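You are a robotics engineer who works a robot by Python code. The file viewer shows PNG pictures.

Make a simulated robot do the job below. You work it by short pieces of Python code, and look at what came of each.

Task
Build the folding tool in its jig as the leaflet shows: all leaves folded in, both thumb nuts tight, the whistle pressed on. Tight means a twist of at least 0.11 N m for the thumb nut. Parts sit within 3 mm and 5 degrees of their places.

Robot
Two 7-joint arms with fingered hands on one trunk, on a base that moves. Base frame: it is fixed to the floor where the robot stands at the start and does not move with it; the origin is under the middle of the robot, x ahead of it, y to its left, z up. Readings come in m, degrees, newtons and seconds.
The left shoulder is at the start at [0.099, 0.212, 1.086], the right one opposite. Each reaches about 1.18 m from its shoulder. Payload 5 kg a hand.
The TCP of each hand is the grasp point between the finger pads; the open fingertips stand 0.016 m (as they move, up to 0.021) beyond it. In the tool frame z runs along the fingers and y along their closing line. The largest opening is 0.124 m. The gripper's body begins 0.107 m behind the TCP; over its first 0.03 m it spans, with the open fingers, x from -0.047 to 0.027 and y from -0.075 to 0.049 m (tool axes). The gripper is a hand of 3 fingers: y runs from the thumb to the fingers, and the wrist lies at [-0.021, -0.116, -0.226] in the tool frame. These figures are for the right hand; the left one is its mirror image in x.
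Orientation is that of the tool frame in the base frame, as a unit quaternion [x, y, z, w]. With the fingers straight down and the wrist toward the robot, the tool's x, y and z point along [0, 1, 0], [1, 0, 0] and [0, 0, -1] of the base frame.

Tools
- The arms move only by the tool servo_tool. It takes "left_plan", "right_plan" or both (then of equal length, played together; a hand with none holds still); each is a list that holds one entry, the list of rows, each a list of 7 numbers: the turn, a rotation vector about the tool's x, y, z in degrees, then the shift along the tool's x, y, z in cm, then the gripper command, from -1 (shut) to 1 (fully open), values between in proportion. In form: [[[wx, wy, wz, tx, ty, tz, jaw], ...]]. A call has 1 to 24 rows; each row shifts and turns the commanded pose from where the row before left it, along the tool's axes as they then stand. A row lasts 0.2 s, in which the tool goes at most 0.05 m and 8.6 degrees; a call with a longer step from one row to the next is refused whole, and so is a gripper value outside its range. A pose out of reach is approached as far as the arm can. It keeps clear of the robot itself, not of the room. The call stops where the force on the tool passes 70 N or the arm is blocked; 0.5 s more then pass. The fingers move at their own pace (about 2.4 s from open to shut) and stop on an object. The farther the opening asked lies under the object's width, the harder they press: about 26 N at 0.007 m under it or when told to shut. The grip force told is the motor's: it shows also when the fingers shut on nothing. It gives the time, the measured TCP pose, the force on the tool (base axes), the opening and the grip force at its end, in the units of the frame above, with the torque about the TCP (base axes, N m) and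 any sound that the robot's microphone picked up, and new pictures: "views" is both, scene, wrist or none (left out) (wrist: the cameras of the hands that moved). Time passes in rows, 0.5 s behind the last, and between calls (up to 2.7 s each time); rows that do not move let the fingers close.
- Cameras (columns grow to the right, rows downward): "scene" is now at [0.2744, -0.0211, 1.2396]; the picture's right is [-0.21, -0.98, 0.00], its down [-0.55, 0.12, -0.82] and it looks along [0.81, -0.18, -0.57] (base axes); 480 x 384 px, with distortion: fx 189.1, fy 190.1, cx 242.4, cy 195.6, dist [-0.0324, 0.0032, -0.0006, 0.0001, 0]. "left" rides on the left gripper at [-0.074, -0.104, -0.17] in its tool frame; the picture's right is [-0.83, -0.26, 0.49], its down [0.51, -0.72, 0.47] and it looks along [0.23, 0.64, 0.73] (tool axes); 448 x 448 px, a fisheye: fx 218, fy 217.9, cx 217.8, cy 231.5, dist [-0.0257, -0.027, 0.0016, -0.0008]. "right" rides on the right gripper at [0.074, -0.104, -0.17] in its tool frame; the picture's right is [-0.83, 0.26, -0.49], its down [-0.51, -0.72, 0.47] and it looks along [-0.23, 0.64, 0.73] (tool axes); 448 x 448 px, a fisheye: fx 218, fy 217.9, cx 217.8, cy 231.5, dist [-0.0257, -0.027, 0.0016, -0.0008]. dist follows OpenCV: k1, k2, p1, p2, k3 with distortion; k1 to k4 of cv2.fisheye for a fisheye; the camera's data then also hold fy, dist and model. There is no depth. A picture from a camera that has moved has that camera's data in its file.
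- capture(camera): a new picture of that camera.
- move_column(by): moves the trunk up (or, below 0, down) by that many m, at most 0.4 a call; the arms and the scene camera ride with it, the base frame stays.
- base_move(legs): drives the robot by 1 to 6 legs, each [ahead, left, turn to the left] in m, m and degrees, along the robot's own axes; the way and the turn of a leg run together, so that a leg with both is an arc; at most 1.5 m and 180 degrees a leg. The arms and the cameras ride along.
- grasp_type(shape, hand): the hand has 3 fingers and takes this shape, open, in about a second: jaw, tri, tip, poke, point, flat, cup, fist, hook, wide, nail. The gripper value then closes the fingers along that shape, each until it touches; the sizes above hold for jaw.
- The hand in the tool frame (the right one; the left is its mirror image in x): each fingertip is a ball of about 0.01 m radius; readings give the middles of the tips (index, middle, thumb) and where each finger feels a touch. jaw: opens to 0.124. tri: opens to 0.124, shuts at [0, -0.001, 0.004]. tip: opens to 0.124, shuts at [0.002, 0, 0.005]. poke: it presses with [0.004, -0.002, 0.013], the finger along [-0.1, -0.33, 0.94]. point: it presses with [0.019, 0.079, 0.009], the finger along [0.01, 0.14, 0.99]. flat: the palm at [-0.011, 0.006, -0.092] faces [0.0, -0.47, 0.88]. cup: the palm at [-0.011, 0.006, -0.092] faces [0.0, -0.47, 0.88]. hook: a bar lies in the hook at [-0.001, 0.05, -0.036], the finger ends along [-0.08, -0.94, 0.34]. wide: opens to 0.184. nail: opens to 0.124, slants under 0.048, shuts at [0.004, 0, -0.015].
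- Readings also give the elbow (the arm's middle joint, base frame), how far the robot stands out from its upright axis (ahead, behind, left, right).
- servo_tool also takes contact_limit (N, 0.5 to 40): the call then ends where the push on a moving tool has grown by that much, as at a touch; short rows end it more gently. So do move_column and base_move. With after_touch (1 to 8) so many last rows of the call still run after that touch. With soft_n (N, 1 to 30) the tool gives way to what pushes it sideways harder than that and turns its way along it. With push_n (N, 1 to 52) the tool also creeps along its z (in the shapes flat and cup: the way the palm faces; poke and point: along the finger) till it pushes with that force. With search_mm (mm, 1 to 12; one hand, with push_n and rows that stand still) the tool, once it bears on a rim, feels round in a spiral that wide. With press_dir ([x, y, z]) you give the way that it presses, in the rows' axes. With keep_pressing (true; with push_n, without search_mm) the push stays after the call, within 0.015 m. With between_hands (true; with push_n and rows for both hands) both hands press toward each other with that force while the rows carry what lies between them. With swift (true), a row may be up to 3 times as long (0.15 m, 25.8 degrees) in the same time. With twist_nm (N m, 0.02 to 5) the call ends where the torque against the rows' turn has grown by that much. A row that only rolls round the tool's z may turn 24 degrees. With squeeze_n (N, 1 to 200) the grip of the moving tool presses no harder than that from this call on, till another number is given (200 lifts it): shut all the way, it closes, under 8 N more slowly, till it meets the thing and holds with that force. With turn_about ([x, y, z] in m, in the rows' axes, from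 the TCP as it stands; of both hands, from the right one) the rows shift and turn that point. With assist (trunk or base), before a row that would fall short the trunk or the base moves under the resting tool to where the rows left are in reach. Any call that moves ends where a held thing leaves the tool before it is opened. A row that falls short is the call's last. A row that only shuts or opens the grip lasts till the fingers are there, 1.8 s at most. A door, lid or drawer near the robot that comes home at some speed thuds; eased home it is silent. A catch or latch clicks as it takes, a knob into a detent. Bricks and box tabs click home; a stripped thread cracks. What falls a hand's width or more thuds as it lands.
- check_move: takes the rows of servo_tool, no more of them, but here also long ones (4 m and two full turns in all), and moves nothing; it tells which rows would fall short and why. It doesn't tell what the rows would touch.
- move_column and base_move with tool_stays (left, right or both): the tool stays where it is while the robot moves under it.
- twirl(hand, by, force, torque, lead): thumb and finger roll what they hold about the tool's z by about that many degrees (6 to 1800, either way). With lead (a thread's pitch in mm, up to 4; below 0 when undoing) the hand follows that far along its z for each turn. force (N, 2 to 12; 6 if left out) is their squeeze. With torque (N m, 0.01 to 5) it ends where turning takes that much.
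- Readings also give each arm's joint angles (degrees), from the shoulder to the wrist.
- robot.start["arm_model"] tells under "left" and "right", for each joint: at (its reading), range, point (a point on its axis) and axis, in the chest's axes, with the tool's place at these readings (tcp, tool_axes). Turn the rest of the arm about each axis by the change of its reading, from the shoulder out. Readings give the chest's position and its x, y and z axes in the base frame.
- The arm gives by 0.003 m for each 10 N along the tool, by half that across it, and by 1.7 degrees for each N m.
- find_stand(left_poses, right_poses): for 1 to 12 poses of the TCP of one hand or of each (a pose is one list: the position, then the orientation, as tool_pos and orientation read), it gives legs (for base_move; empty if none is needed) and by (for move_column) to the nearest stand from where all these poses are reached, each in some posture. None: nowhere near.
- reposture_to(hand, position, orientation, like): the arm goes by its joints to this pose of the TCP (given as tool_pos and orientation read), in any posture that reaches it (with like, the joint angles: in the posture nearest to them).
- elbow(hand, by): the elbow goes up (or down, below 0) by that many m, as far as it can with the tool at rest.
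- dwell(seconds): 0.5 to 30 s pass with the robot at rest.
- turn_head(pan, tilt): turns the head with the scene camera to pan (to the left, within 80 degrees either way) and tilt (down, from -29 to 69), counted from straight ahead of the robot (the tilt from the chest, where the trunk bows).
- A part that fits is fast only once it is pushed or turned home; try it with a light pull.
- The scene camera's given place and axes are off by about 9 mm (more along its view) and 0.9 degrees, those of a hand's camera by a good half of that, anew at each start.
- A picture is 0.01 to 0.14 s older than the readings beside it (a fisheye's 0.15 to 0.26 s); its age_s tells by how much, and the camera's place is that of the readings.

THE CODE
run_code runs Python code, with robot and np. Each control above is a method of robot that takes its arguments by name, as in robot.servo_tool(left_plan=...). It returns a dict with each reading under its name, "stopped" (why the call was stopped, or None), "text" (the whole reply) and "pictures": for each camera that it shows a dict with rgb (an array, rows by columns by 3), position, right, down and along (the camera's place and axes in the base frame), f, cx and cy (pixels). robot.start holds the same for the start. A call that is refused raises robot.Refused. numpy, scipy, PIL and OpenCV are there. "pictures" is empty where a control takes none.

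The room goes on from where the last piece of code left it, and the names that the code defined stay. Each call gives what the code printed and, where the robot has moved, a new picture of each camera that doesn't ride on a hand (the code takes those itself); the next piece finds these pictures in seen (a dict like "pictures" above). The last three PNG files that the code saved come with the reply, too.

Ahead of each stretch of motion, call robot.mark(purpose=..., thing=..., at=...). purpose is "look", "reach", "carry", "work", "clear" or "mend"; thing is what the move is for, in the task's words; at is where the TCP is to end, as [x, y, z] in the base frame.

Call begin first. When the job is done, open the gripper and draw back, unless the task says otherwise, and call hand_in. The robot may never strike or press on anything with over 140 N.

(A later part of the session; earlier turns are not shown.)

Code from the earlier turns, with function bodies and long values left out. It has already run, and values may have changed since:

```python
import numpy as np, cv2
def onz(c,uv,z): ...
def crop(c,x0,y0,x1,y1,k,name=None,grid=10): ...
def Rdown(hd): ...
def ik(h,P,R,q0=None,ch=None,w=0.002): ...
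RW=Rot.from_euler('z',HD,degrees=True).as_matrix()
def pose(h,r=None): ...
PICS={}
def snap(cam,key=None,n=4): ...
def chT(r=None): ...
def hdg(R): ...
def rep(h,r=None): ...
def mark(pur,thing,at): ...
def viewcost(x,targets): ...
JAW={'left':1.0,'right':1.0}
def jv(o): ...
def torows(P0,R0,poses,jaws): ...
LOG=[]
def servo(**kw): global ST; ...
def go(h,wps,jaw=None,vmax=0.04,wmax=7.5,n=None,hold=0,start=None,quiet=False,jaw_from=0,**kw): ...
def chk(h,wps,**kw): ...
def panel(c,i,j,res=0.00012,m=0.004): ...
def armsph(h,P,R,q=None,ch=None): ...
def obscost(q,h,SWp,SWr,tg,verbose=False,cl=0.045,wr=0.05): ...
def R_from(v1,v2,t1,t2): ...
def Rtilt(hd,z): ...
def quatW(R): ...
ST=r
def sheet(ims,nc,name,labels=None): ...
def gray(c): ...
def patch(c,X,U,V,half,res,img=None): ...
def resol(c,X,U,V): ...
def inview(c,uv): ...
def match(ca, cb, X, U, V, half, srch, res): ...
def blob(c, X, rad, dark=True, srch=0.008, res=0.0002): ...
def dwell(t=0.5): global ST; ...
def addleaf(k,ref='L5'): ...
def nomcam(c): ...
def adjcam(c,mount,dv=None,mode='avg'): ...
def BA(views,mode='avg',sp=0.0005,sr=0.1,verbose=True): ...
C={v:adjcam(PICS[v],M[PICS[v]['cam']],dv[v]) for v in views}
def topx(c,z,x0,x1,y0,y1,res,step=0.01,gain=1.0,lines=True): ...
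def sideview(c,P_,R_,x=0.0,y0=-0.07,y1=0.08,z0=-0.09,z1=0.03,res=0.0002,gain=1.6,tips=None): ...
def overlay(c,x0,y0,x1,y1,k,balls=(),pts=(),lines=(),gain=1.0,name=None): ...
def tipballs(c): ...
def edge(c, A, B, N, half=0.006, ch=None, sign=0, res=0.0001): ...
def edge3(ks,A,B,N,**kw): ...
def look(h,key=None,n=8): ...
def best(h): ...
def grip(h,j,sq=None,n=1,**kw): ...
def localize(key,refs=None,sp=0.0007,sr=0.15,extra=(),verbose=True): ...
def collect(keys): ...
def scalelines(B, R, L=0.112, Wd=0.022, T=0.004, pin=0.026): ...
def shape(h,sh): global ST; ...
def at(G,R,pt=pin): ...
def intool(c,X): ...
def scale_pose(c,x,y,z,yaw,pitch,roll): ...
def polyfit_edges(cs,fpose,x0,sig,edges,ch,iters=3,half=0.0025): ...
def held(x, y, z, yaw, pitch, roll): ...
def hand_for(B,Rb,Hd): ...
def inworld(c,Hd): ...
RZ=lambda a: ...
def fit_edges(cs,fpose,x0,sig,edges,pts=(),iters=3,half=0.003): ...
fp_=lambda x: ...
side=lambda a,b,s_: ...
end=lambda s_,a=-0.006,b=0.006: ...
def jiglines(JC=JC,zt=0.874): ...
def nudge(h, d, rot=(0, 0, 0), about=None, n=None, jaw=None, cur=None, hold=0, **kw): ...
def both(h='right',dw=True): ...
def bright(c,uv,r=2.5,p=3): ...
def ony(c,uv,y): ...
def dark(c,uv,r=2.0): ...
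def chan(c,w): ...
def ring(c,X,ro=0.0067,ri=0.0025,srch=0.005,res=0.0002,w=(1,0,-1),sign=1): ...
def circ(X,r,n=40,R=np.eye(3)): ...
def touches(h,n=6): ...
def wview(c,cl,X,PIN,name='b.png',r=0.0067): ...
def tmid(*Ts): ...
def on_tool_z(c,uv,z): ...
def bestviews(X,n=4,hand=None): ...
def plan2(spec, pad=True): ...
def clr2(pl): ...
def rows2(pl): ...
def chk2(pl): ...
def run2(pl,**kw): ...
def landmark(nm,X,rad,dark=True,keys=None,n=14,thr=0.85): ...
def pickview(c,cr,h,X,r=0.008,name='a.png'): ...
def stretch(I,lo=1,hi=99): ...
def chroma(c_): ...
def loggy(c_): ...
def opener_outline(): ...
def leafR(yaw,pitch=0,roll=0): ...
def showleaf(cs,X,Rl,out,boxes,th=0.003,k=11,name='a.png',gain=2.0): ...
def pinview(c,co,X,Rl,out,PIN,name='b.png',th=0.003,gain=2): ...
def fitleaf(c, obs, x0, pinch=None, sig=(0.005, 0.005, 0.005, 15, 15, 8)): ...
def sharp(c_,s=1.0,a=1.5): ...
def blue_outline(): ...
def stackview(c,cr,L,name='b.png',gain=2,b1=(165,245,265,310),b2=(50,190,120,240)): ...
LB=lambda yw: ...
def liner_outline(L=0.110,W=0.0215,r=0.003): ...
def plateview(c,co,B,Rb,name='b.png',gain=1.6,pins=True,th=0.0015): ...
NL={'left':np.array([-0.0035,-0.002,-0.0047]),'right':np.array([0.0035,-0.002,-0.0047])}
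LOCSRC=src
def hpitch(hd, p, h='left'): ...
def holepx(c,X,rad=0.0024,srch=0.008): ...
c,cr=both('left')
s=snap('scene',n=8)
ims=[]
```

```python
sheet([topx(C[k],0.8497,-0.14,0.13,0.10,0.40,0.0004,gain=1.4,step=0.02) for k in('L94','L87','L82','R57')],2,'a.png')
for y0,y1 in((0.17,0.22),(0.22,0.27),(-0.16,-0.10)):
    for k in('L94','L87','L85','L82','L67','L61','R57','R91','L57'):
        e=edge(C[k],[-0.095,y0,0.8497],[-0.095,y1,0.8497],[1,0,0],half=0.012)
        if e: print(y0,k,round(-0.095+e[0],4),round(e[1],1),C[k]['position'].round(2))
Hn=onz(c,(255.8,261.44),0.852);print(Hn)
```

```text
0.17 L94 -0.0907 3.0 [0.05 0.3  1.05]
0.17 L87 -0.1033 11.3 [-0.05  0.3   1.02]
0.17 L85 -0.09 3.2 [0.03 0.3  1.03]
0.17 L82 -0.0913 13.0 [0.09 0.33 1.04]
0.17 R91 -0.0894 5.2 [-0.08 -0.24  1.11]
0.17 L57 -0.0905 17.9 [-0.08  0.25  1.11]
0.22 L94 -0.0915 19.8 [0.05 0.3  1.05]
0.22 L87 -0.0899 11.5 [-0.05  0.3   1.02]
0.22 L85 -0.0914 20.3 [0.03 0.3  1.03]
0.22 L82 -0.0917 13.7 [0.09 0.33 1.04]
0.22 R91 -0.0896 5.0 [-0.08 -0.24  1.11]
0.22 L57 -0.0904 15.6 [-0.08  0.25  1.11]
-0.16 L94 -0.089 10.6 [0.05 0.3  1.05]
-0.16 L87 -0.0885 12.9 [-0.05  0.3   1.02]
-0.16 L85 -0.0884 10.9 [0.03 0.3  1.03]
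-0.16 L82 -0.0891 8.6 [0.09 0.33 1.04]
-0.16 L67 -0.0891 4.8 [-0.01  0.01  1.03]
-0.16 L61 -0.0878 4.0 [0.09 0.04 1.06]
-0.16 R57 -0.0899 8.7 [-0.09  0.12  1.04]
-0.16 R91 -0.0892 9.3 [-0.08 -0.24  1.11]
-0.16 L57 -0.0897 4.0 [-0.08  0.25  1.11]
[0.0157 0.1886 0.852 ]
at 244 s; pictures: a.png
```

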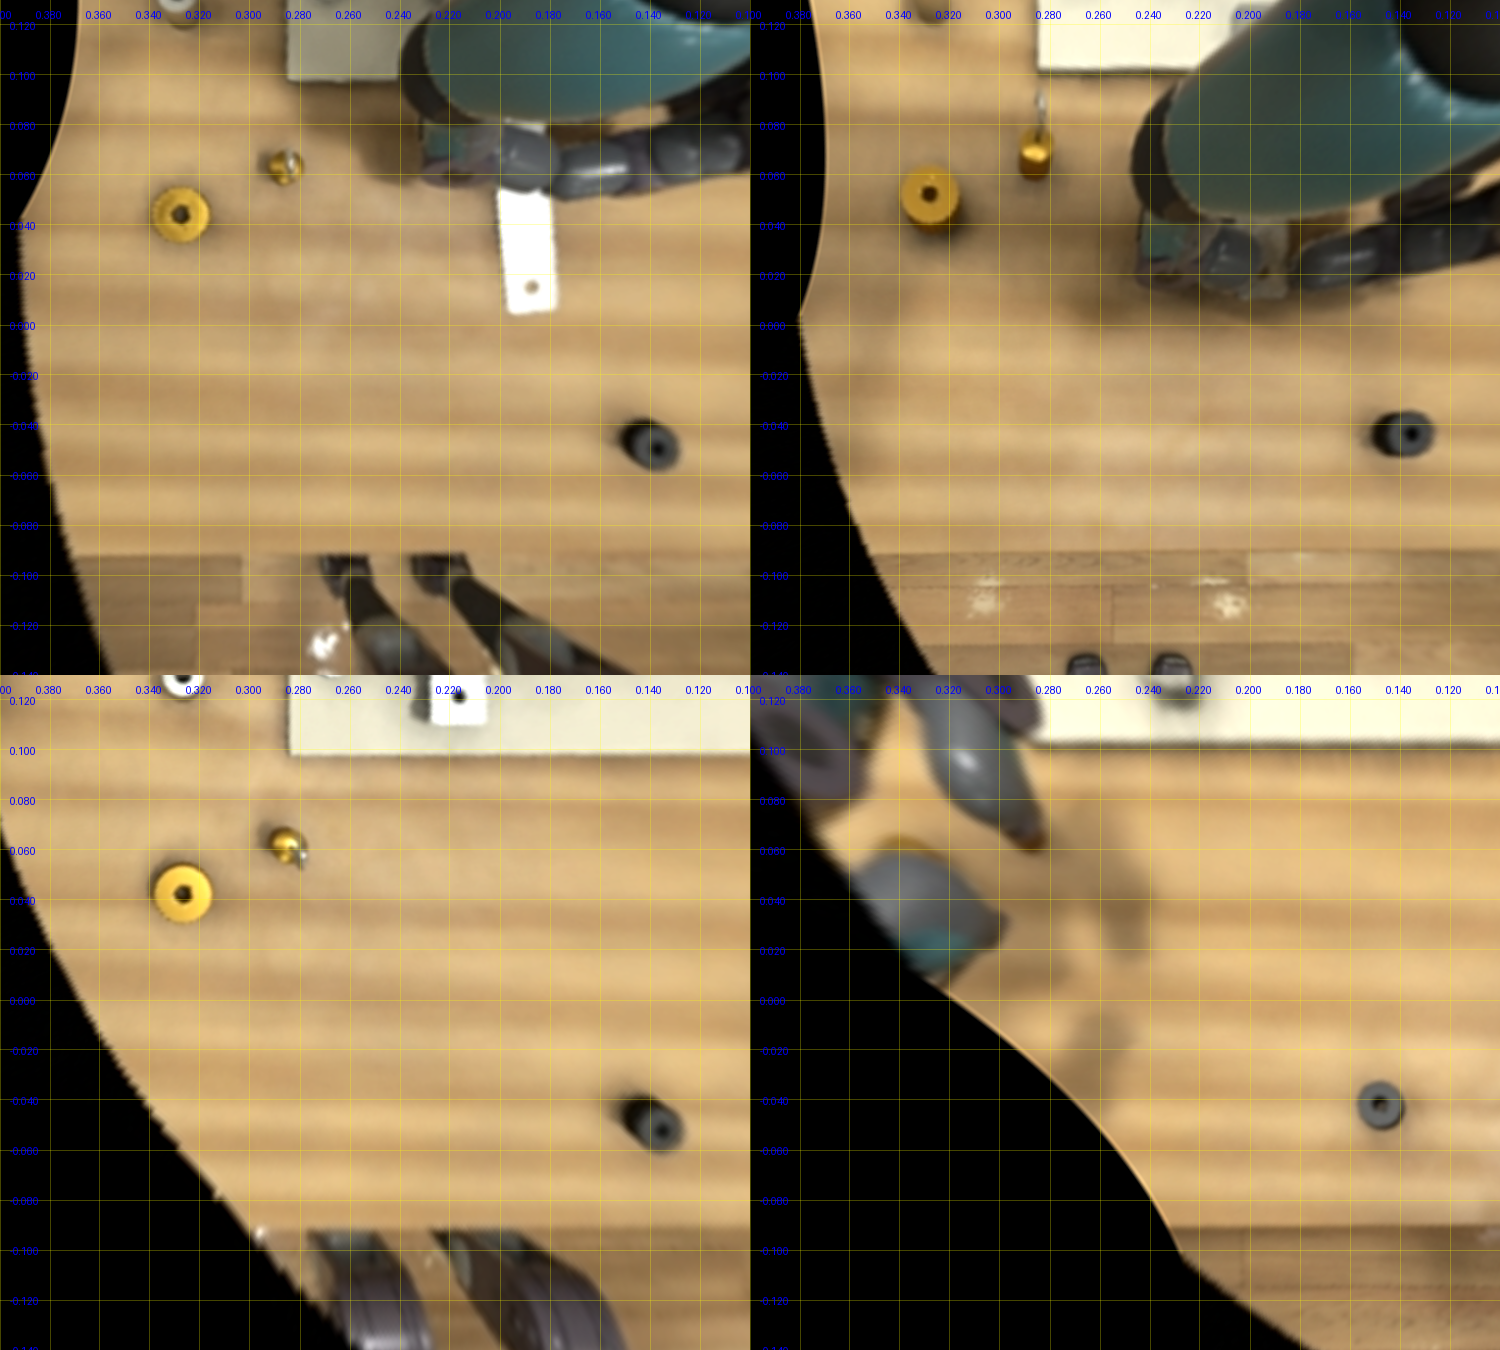

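```python
G1=np.array([0.0180,0.1888,0.8497]);R1_=Rdown(-86.5);P1,_=at(G1,R1_,NL['left'])
for P_ in([-0.1225,0.214,0.845],[-0.119,0.214,0.875]): print(ik('left',np.array(P_),Rdown(-90),q0=ST['left_joint angles'],ch=chT()))
mark('mend','steel liner',P1)
go('left',[((P1+c['tcp'])/2+[0,0,0.012],hpitch(-87,9)),(P1+[0,0,0.0085],R1_)],start=(c['tcp'],c['Rt']),jaw=jv(0.024),vmax=0.02)
c,cr=both('left')
print('pinch - goal',(c['tcp']+c['Rt']@NL['left']-G1)*1000)
sheet([topx(c,0.852,-0.02,0.14,0.13,0.29,0.0002,gain=1.5),crop(c,130,200,330,380,5)],2,'a.png')
```

```text
(array([ 72.5877,  68.0406, -58.0237, 122.192 ,  97.0121, -61.5818, -47.2416]), np.float64(4.899702833502389e-07), np.float64(21.808034072429606))
(array([ 76.4914,  68.6857, -58.7023, 122.9491,  99.296 , -63.0731, -45.9023]), np.float64(5.385601782878898e-07), np.float64(21.050855496147307))
left t 245.7 P [0.0202 0.1887 0.8539] hd -86.7 z [ 0.    -0.002 -1.   ] F [ 1.  -0.1 -1.5] M [-0.011 -0.026 -0.02 ] open 0.0251 g 0.0 q [79.3, 52.8, -55.6, 102.8, 95.2, -70.2, -48.1] stop None
   err mm [-1.4  1.7  0.4] deg [-0.11 -0.02 -0.19] rows 5
touch None tips [[-0.0042, 0.0211, -0.0149], [-0.0033, -0.0227, -0.0159]] open 0.0251 meanF [-0.1  0.2  0.1]
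L95 leaf pts 2 rms 0.07 {'jsL': [0.1, 0.3], 'nutL': [-0.2, -0.2]} d [ 1.65 -0.36  0.32] [ 0.19 -0.01  0.17] tcp [0.0224 0.1879 0.8549]
R95 leaf pts 19 rms 0.13 {'jsR': [-0.1, -0.1], 'l2n': [0.0, -0.2], 'l2f': [0.2, 0.2]} d [0.25 0.48 0.21] [-0.07  0.03  0.02] tcp [-0.002  -0.2291  0.9115]
pinch - goal [0.7678 0.9019 9.9019]
at 246 s; pictures: scene, a.png
```

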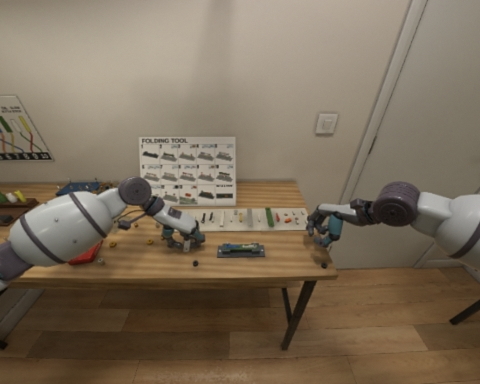

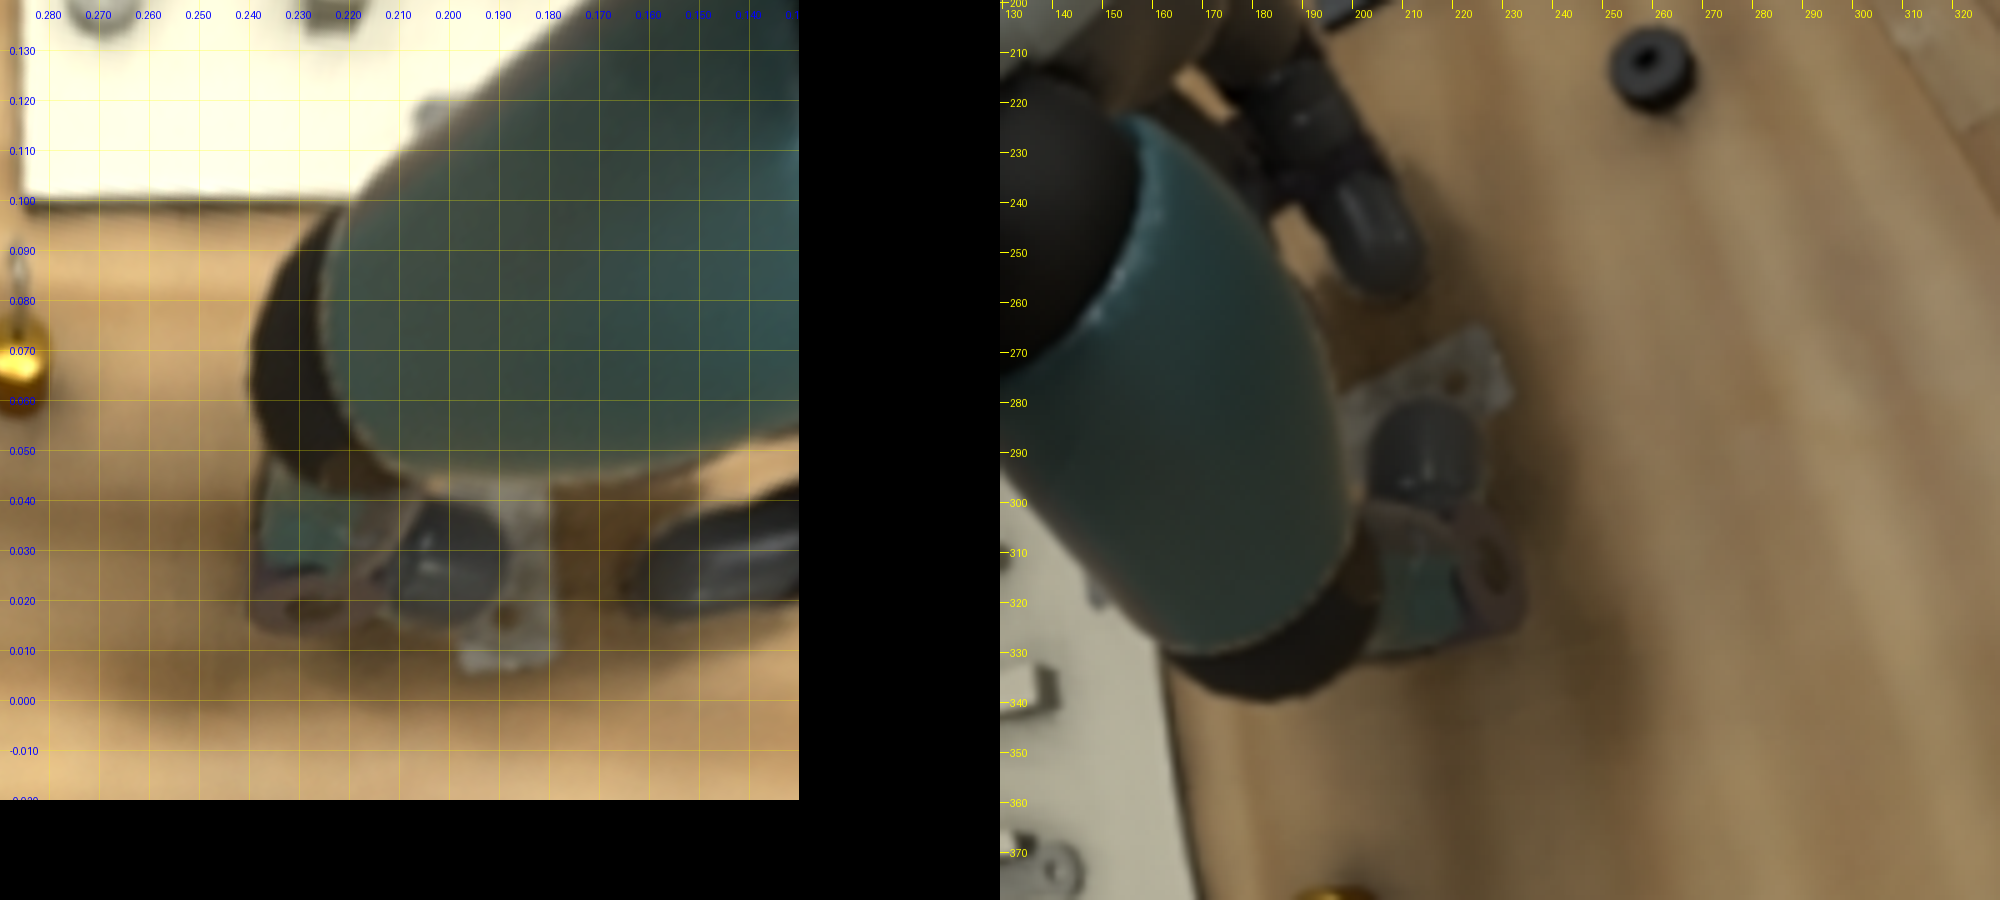

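```python
nudge('left',[0,-0.0005,-0.0068],n=3)
servo(left_plan=[[[0,0,0,0,0,0,JAW['left']]]*4],push_n=3);rep('left');print(ST.get('left_touch'))
if not ST.get('left_touch'):
    servo(left_plan=[[[0,0,0,0,0,0,JAW['left']]]*2],push_n=3);rep('left')
grip('left',-1,4,push_n=3)
c,cr=both('left',dw=False)
print(onz(c,holepx(c,[0.0165,0.1888,0.852],srch=0.004)[0],0.852))
sheet([topx(c,0.852,-0.02,0.14,0.13,0.29,0.0002,gain=1.5),crop(c,130,200,330,380,5)],2,'a.png')
```

```text
left t 247.3 P [0.0209 0.1902 0.8477] hd -86.8 z [-0.001 -0.004 -1.   ] F [-0.3 -0.1  0. ] M [0.019 0.007 0.01 ] open 0.0251 g 0.1 q [78.8, 52.6, -55.7, 102.4, 95.1, -69.9, -48.6] stop None
left t 248.3 P [0.0214 0.1878 0.8448] hd -86.8 z [ 0.002 -0.008 -1.   ] F [ 0.1 -0.4  3.5] M [-0.061  0.019  0.   ] open 0.0248 g 0.0 q [78.6, 52.4, -55.7, 102.2, 95.0, -69.7, -48.8] stop None
[[-0.0102, 0.0165, -0.0054], None, None]
left t 249.6 P [0.0212 0.1876 0.8444] hd -86.8 z [-0.001 -0.006 -1.   ] F [0.7 0.1 2.3] M [-0.032 -0.002 -0.01 ] open 0.0132 g 4.5 q [78.6, 52.4, -55.7, 102.2, 95.0, -69.8, -48.7] stop None
   tips [[-0.0057, 0.0149, -0.0152], [0.0129, -0.0041, -0.0615], [-0.0033, -0.0186, -0.0169]] ['left_touch: [[-0.0043, 0.0086, -0.0058], -, [-0.0029, -0.0119, -0.0068]]']
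touch [[-0.0043, 0.0086, -0.0058], None, [-0.0029, -0.0119, -0.0068]] tips [[-0.0057, 0.0149, -0.0152], [-0.0033, -0.0186, -0.0169]] open 0.0132 meanF None
L96 leaf pts 2 rms 0.08 {'jsL': [0.1, 0.4], 'nutL': [-0.2, -0.3]} d [ 1.68 -0.8   0.72] [0.23 0.01 0.21] tcp [0.023  0.1868 0.8449]
R96 leaf pts 18 rms 0.11 {'jsR': [-0.1, -0.1], 'l2n': [0.2, -0.1], 'l2f': [0.2, 0.2]} d [0.4  0.29 0.16] [-0.06  0.04  0.03] tcp [-0.002  -0.2294  0.9115]
[0.0167 0.1878 0.852 ]
at 250 s; pictures: scene, a.png
```

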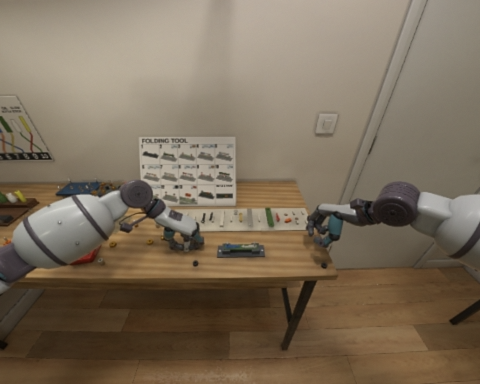

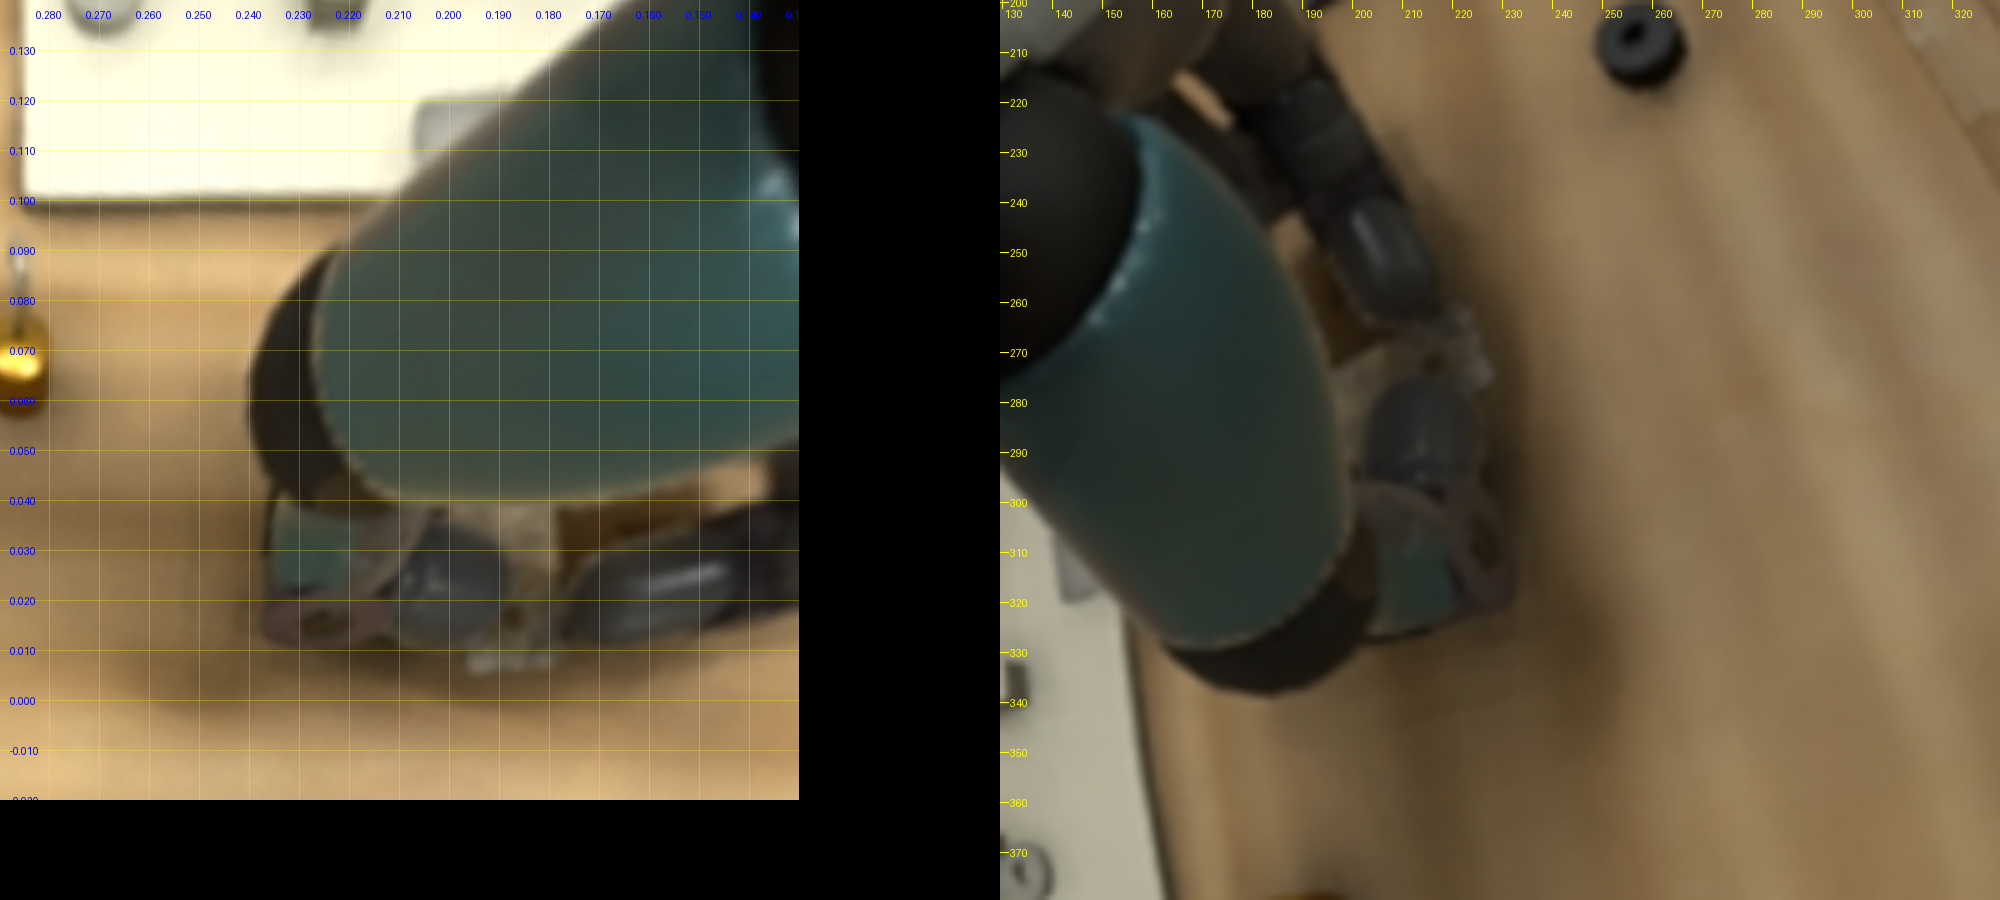

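```python
z_=c['tcp'][2]+0.002;Rq=Rdown(-89)
mark('mend','steel liner',[-0.119,0.214,z_])
go('left',[(np.array([0.016,0.191,z_+0.0005]),Rdown(-88)),(np.array([-0.004,0.207,z_+0.0005]),Rdown(-93)),(np.array([-0.035,0.214,z_+0.0005]),Rdown(-93)),(np.array([-0.09,0.214,z_+0.0003]),Rq),(np.array([-0.118,0.214,z_]),Rq)],start=(c['tcp'],c['Rt']),vmax=0.011,wmax=3)
c,cr=both('left')
hp=holepx(c,c['tcp']+c['Rt']@[-0.0063,-0.0015,-0.0065],srch=0.004);print(hp,onz(c,hp[0],0.8512))
sheet([topx(c,0.851,-0.16,0.0,0.13,0.29,0.0002,gain=1.5),crop(c,130,200,330,380,5)],2,'a.png')
```

```text
left t 253.3 P [-0.1195  0.217   0.8453] hd -89.1 z [-0.     0.002 -1.   ] F [ 0.4  0.4 -0.6] M [-0.022  0.002  0.01 ] open 0.0126 g 3.9 q [70.0, 67.4, -54.3, 122.1, 96.1, -63.0, -46.2] stop None
   err mm [-1.5  3.  -1.6] deg [ 0.11  0.02 -0.12] rows 16
touch [[0.0003, 0.0072, -0.0079], None, [-0.0031, -0.0111, -0.008]] tips [[-0.0057, 0.0149, -0.0152], [-0.0022, -0.0179, -0.0171]] open 0.0126 meanF [ 0.1 -0.3 -0.2]
L97 leaf pts 0 rms None {'l2f': [-0.1, 0.1]} d [0.55 0.59 0.08] [-0.03 -0.01  0.45] tcp [-0.1192  0.2167  0.8463]
R97 leaf pts 19 rms 0.13 {'jsR': [-0.1, -0.1], 'l2n': [0.0, -0.1], 'l2f': [0.3, 0.2]} d [0.25 0.45 0.16] [-0.08  0.04  0.01] tcp [-0.002  -0.2292  0.9115]
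Traceback (most recent call last):
  File "code147", line 5, in <module>
    hp=holepx(c,c['tcp']+c['Rt']@[-0.0063,-0.0015,-0.0065],srch=0.004);print(hp,onz(c,hp[0],0.8512))
  File "code140", line 2, in holepx
    b=blob(c,np.array(X),rad,True,srch=srch);return b[0],b[1]
                                                    ~^^^
TypeError: 'NoneType' object is not subscriptable
at 254 s; pictures: scene
```

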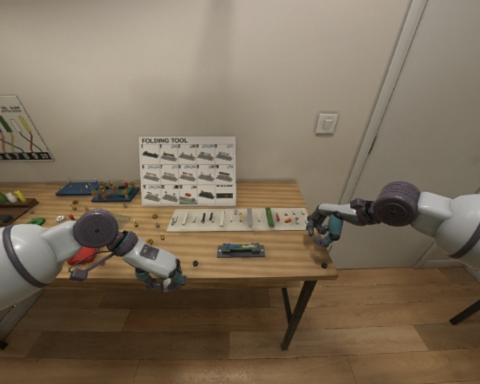

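```python
sheet([topx(c,0.851,-0.16,0.0,0.13,0.29,0.0002,gain=1.5),overlay(c,120,160,300,350,5,gain=1.5)],2,'a.png')
s=snap('scene',n=8);sheet([crop(s,140,240,210,300,12),topx(cr,0.851,-0.16,0.0,0.10,0.29,0.00022,gain=1.5)],2,'b.png')
```

```text
at 254 s; pictures: a.png, b.png
```

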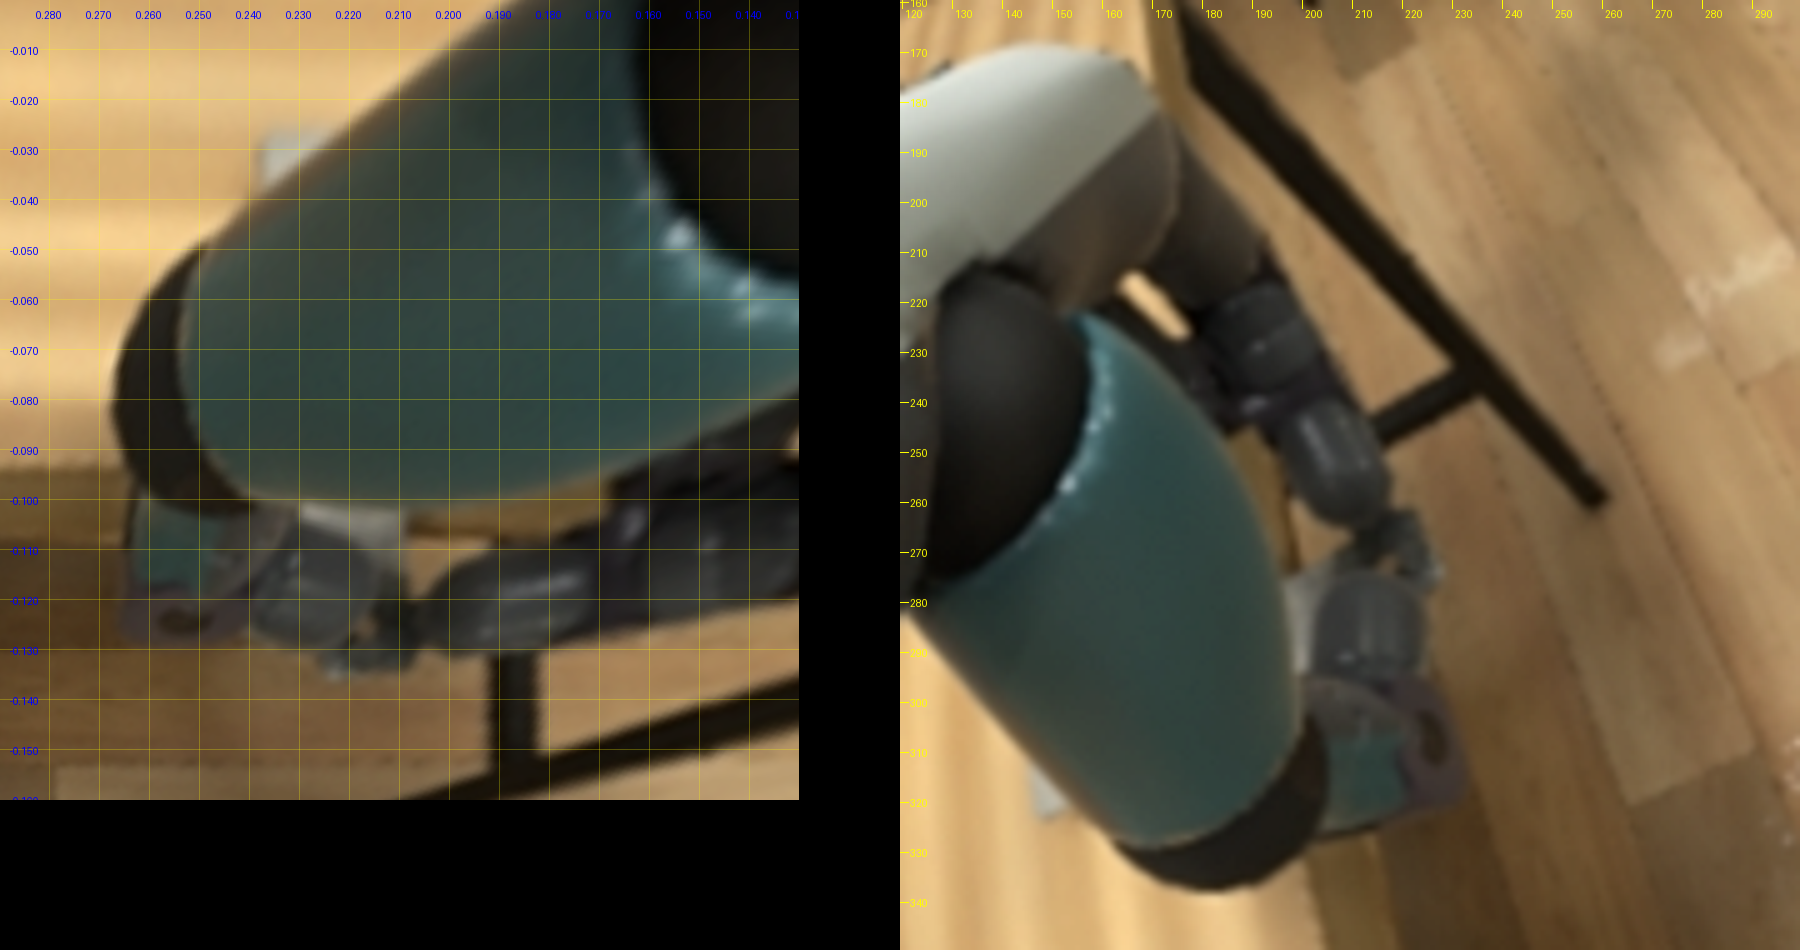

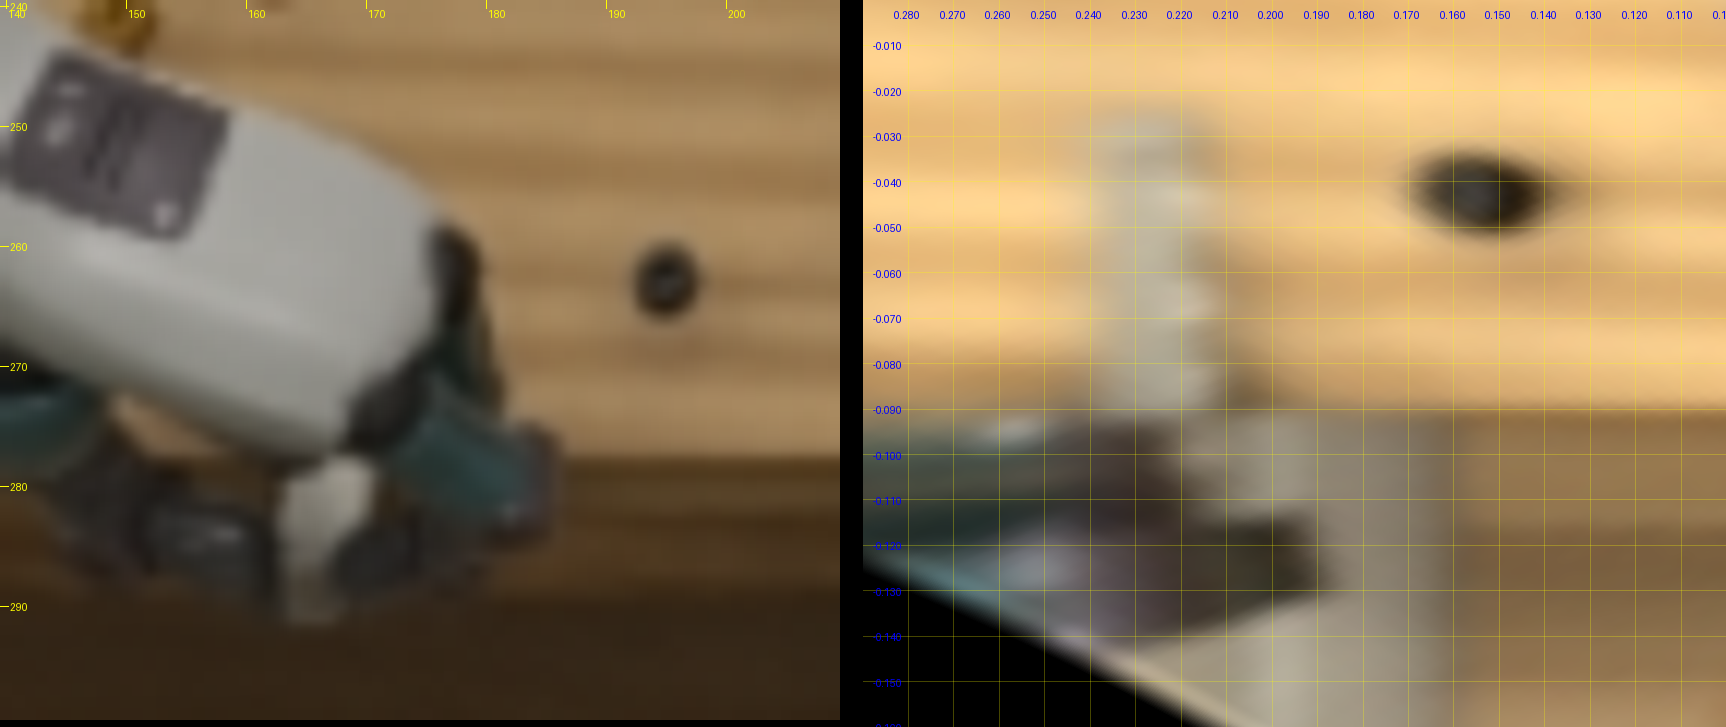

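```python
nudge('left',[-0.0038,0.006,0],rot=(0,0,-5),about=c['tcp']+[-0.003,0,0],n=4)
c,cr=both('left')
def edge_off(c,y0=0.27,y1=0.30):
    e=edge(c,[-0.0903,y0,0.8497],[-0.0903,y1,0.8497],[1,0,0],half=0.007);return e
print(edge_off(c))
sheet([topx(c,0.851,-0.16,0.0,0.15,0.31,0.0002,gain=1.5),topx(cr,0.851,-0.16,0.0,0.10,0.29,0.0002,gain=1.5)],2,'a.png')
```

```text
left t 254.8 P [-0.124   0.2214  0.846 ] hd -94.2 z [-0.004 -0.001 -1.   ] F [-0.1 -0.3  0. ] M [-0.023 -0.052  0.   ] open 0.0126 g 3.8 q [70.1, 67.1, -54.1, 121.0, 99.0, -65.7, -52.0] stop None
touch [[0.0004, 0.0068, -0.0068], None, [-0.0056, -0.0116, -0.0075]] tips [[-0.0057, 0.0149, -0.0152], [-0.0022, -0.0179, -0.0171]] open 0.0126 meanF [ 0.2 -0.3 -0. ]
Traceback (most recent call last):
  File "code149", line 2, in <module>
    c,cr=both('left')
         ~~~~^^^^^^^^
  File "code51", line 11, in both
    look(h,ka);look(o,kb);print('touch',ST.get(h+'_touch'),'tips',ST[h+'_fingertips'][::2],'open',ST[h+'_opening'],'meanF',None if ST.get(h+'_mean force') is None else (np.array(ST[h+'_mean force'])@RW).round(1));return localize(ka),localize(kb)
                                                                                                                                                                                                                            ~~~~~~~~^^^^
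  File "code3", line 23, in proj
    return uv.reshape(sh+(2,))
           ~~~~~~~~~~^^^^^^^^^
ValueError: cannot reshape array of size 0 into shape (2,)
at 255 s; pictures: scene
```

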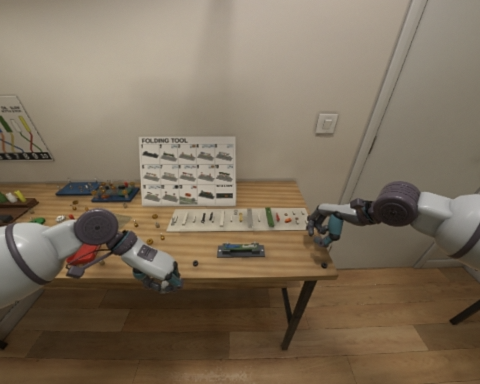

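```python
LOCSRC=LOCSRC.replace("    X=np.array(X);uv=np.array(uv)","    if not X:\n        d=np.r_[c['Rt']@np.array([0.0018,0.0007,-0.0006]),0.003,0,0.0038] if h=='left' else np.zeros(6);c2=adjcam(c,M[h],d);dv[key]=d;t,Rm=CT[h];o,Rc=c['nom'];Rn=Rc@Rm.T;c2['tcp']=o-Rn@t+d[:3];c2['Rt']=Rot.from_rotvec(d[3:]).as_matrix()@Rn;C[key]=c2;print(key,'no landmarks, tcp',c2['tcp']);return c2\n    X=np.array(X);uv=np.array(uv)")
exec(LOCSRC)
c,cr=localize('L98'),localize('R98')
def edge_off(c,y0=0.275,y1=0.30):
    return edge(c,[-0.0903,y0,0.8497],[-0.0903,y1,0.8497],[1,0,0],half=0.007)
print(edge_off(c))
sheet([topx(c,0.851,-0.16,0.0,0.15,0.31,0.0002,gain=1.5),topx(cr,0.851,-0.16,0.0,0.10,0.29,0.0002,gain=1.5)],2,'a.png')
```

```text
L98 no landmarks, tcp [-0.1222  0.2196  0.8467]
R98 leaf pts 19 rms 0.13 {'jsR': [-0.0, -0.1], 'l2n': [-0.1, -0.1], 'l2f': [0.2, 0.2]} d [0.19 0.53 0.13] [-0.06  0.03  0.02] tcp [-0.002  -0.2291  0.9115]
(np.float64(-0.00029999999999998257), np.float32(14.48812))
at 255 s; pictures: a.png
```

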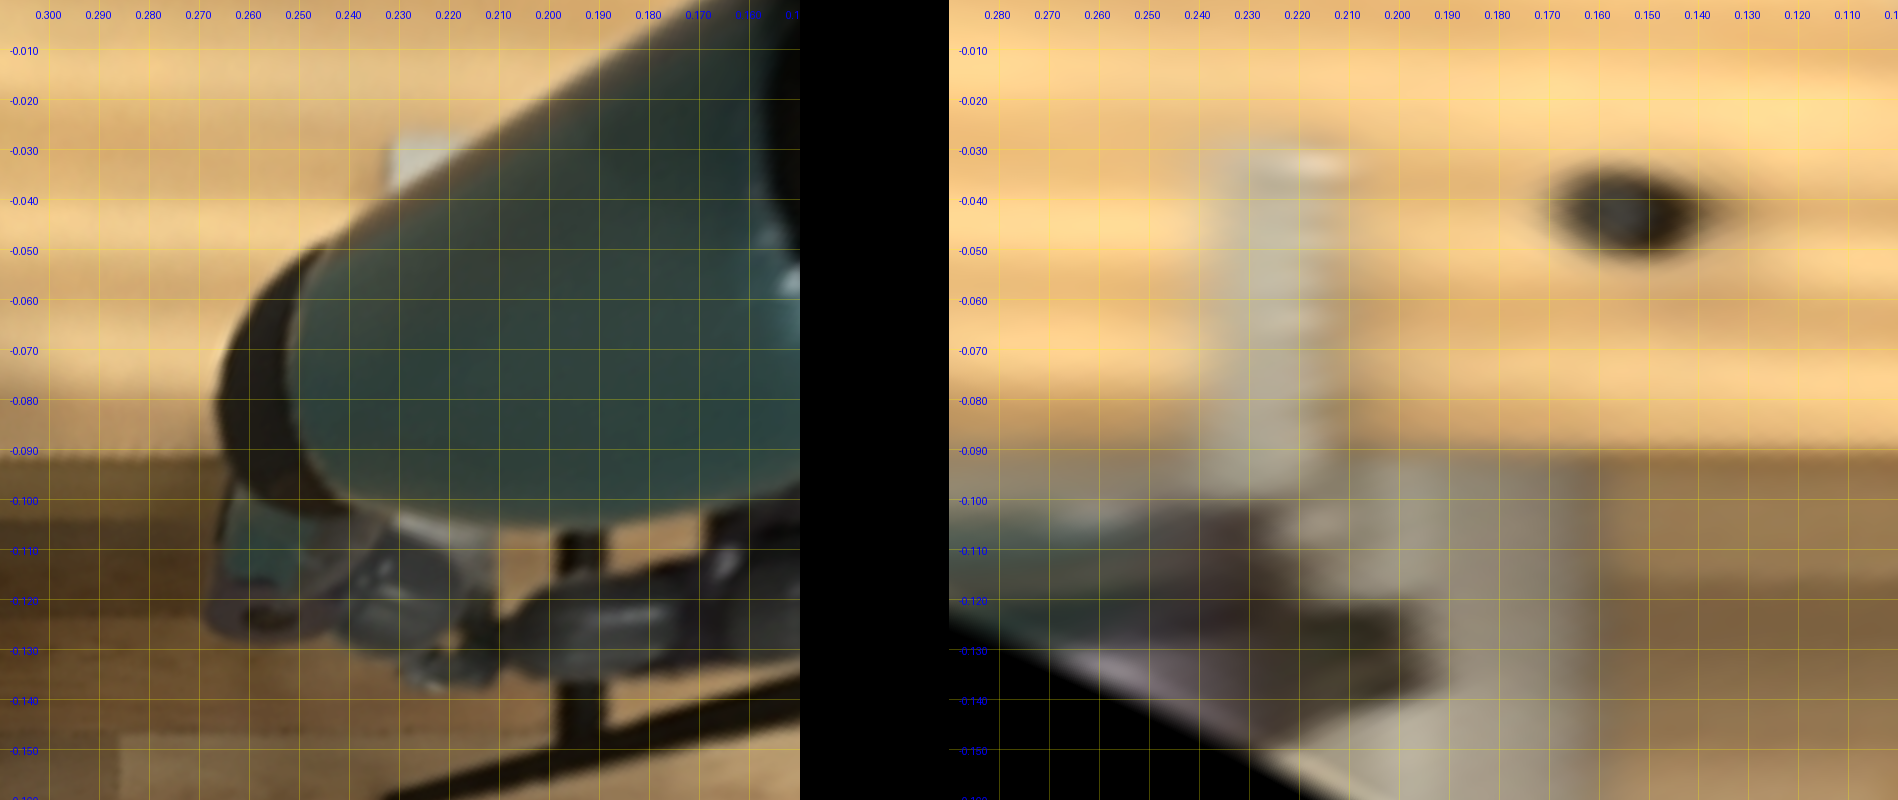

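```python
P0,R0=c['tcp'],c['Rt']
ps=[(P0+[0,0,-0.0009],R0),(P0+[0,0,-0.0017],R0),(P0+[0,0,-0.0017],R0)]
servo(left_plan=[torows(P0,R0,ps,[-1]*3)]);rep('left')
grip('left',jv(0.034))
P0=P0+[0,0,-0.0017];Rj=Rdown(-89.5)
go('left',[(P0+[0,0,0.012],R0),(np.array([-0.1195,0.2205,0.878]),Rj)],start=(P0,R0),vmax=0.015)
shape('left','jaw')
c,cr=both('left',dw=False)
print(edge_off(c))
sheet([topx(c,0.851,-0.16,0.0,0.15,0.31,0.0002,gain=1.5),topx(cr,0.851,-0.16,0.0,0.10,0.29,0.0002,gain=1.5)],2,'a.png')
```

```text
left t 256.0 P [-0.1239  0.2225  0.8441] hd -94.2 z [-0.006  0.001 -1.   ] F [ 1.  -0.3 -0.2] M [-0.024 -0.02   0.02 ] open 0.0126 g 4.1 q [70.0, 67.0, -54.2, 120.9, 98.9, -65.7, -52.1] stop None
left t 257.5 P [-0.1238  0.2224  0.8441] hd -94.2 z [-0.006  0.001 -1.   ] F [0.5 0.1 0.7] M [-0.011  0.028  0.   ] open 0.0352 g 0.1 q [70.1, 67.0, -54.2, 120.9, 98.9, -65.8, -52.0] stop None
   tips [[-0.0046, 0.0271, -0.0158], [0.0135, -0.0045, -0.0576], [-0.0024, -0.029, -0.0158]] []
left t 258.7 P [-0.1205  0.2227  0.8762] hd -89.8 z [ 0.004  0.003 -1.   ] F [-0.8 -0.2  0.4] M [ 0.013 -0.006 -0.01 ] open 0.0352 g 0.1 q [71.4, 68.5, -52.3, 123.0, 98.8, -65.4, -46.2] stop None
   err mm [-1.   2.2 -1.8] deg [ 0.16 -0.2  -0.32] rows 5
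jaw 0.114 [[-0.0082, 0.0702, 0.0045], [0.0164, 0.0675, 0.0058], [-0.0014, -0.0696, 0.0029]]
touch None tips [[-0.0082, 0.0702, 0.0045], [-0.0014, -0.0696, 0.0029]] open 0.114 meanF None
L99 leaf pts 1 rms 0.25 {} d [0.22 0.09 0.66] [ 0.03 -0.23  0.02] tcp [-0.1207  0.2218  0.8766]
R99 leaf pts 18 rms 0.12 {'jsR': [-0.1, -0.0], 'l2n': [0.1, -0.4], 'l2f': [0.3, 0.3]} d [0.35 0.44 0.29] [-0.08  0.04  0.02] tcp [-0.0019 -0.2292  0.9116]
(np.float64(-0.002299999999999988), np.float32(8.302805))
at 260 s; pictures: scene, a.png
```

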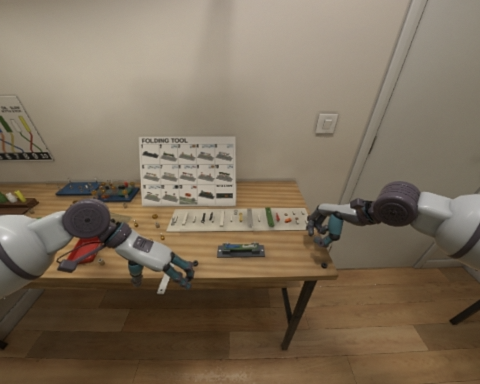

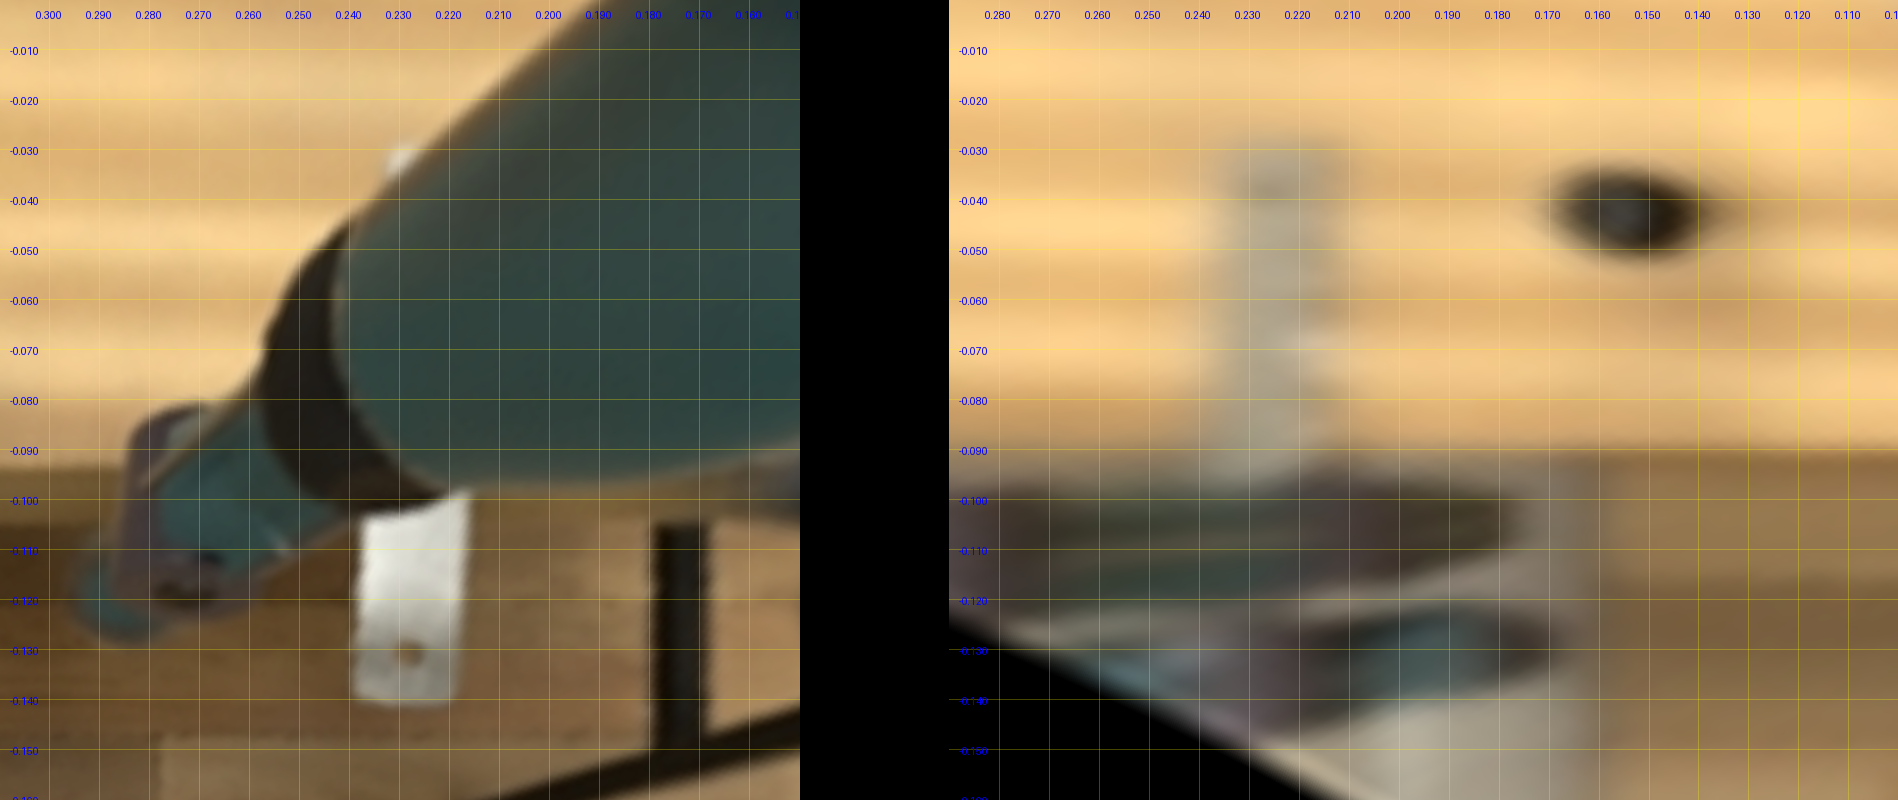

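```python
Pj=np.array([-0.1210,0.2268,0.8478]);Rj=Rdown(-93)
mark('reach','steel liner',Pj)
go('left',[(Pj+[0,0,0.018],Rj),(Pj,Rj)],start=(c['tcp'],c['Rt']),n=8,jaw=jv(0.036),contact_limit=2.5)
c,cr=both('left')
print(edge_off(c),ST['left_fingertips'])
sheet([topx(c,0.851,-0.16,0.0,0.15,0.31,0.0002,gain=1.5),overlay(c,150,200,280,330,6,balls=tipballs(c),gain=1.6)],2,'a.png')
s=snap('scene',n=8);sheet([crop(s,130,245,200,305,12),topx(cr,0.851,-0.16,0.0,0.10,0.29,0.00022,gain=1.5)],2,'b.png')
```

```text
left t 261.9 P [-0.1219  0.2274  0.8482] hd -92.6 z [-0.002 -0.    -1.   ] F [ 0.3 -0.2  0. ] M [-0.02   0.024  0.   ] open 0.0383 g 0.4 q [69.4, 67.7, -53.1, 121.0, 98.9, -65.3, -51.2] stop None
   err mm [-0.9  0.6  0.4] deg [-0.02  0.11  0.37] rows 8
touch None tips [[-0.0079, 0.0267, 0.0048], [0.0003, -0.0282, 0.003]] open 0.0361 meanF [0.2 0.2 0.3]
L100 no landmarks, tcp [-0.1199  0.2258  0.8491]
R100 leaf pts 19 rms 0.13 {'jsR': [-0.1, -0.1], 'l2n': [0.0, -0.2], 'l2f': [0.2, 0.2]} d [0.26 0.47 0.21] [-0.07  0.04  0.01] tcp [-0.002  -0.2291  0.9115]
(np.float64(-0.0006999999999999836), np.float32(14.652174)) [[-0.0079, 0.0267, 0.0048], [0.0153, 0.0269, 0.0047], [0.0003, -0.0282, 0.003]]
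at 262 s; pictures: scene, a.png, b.png
```

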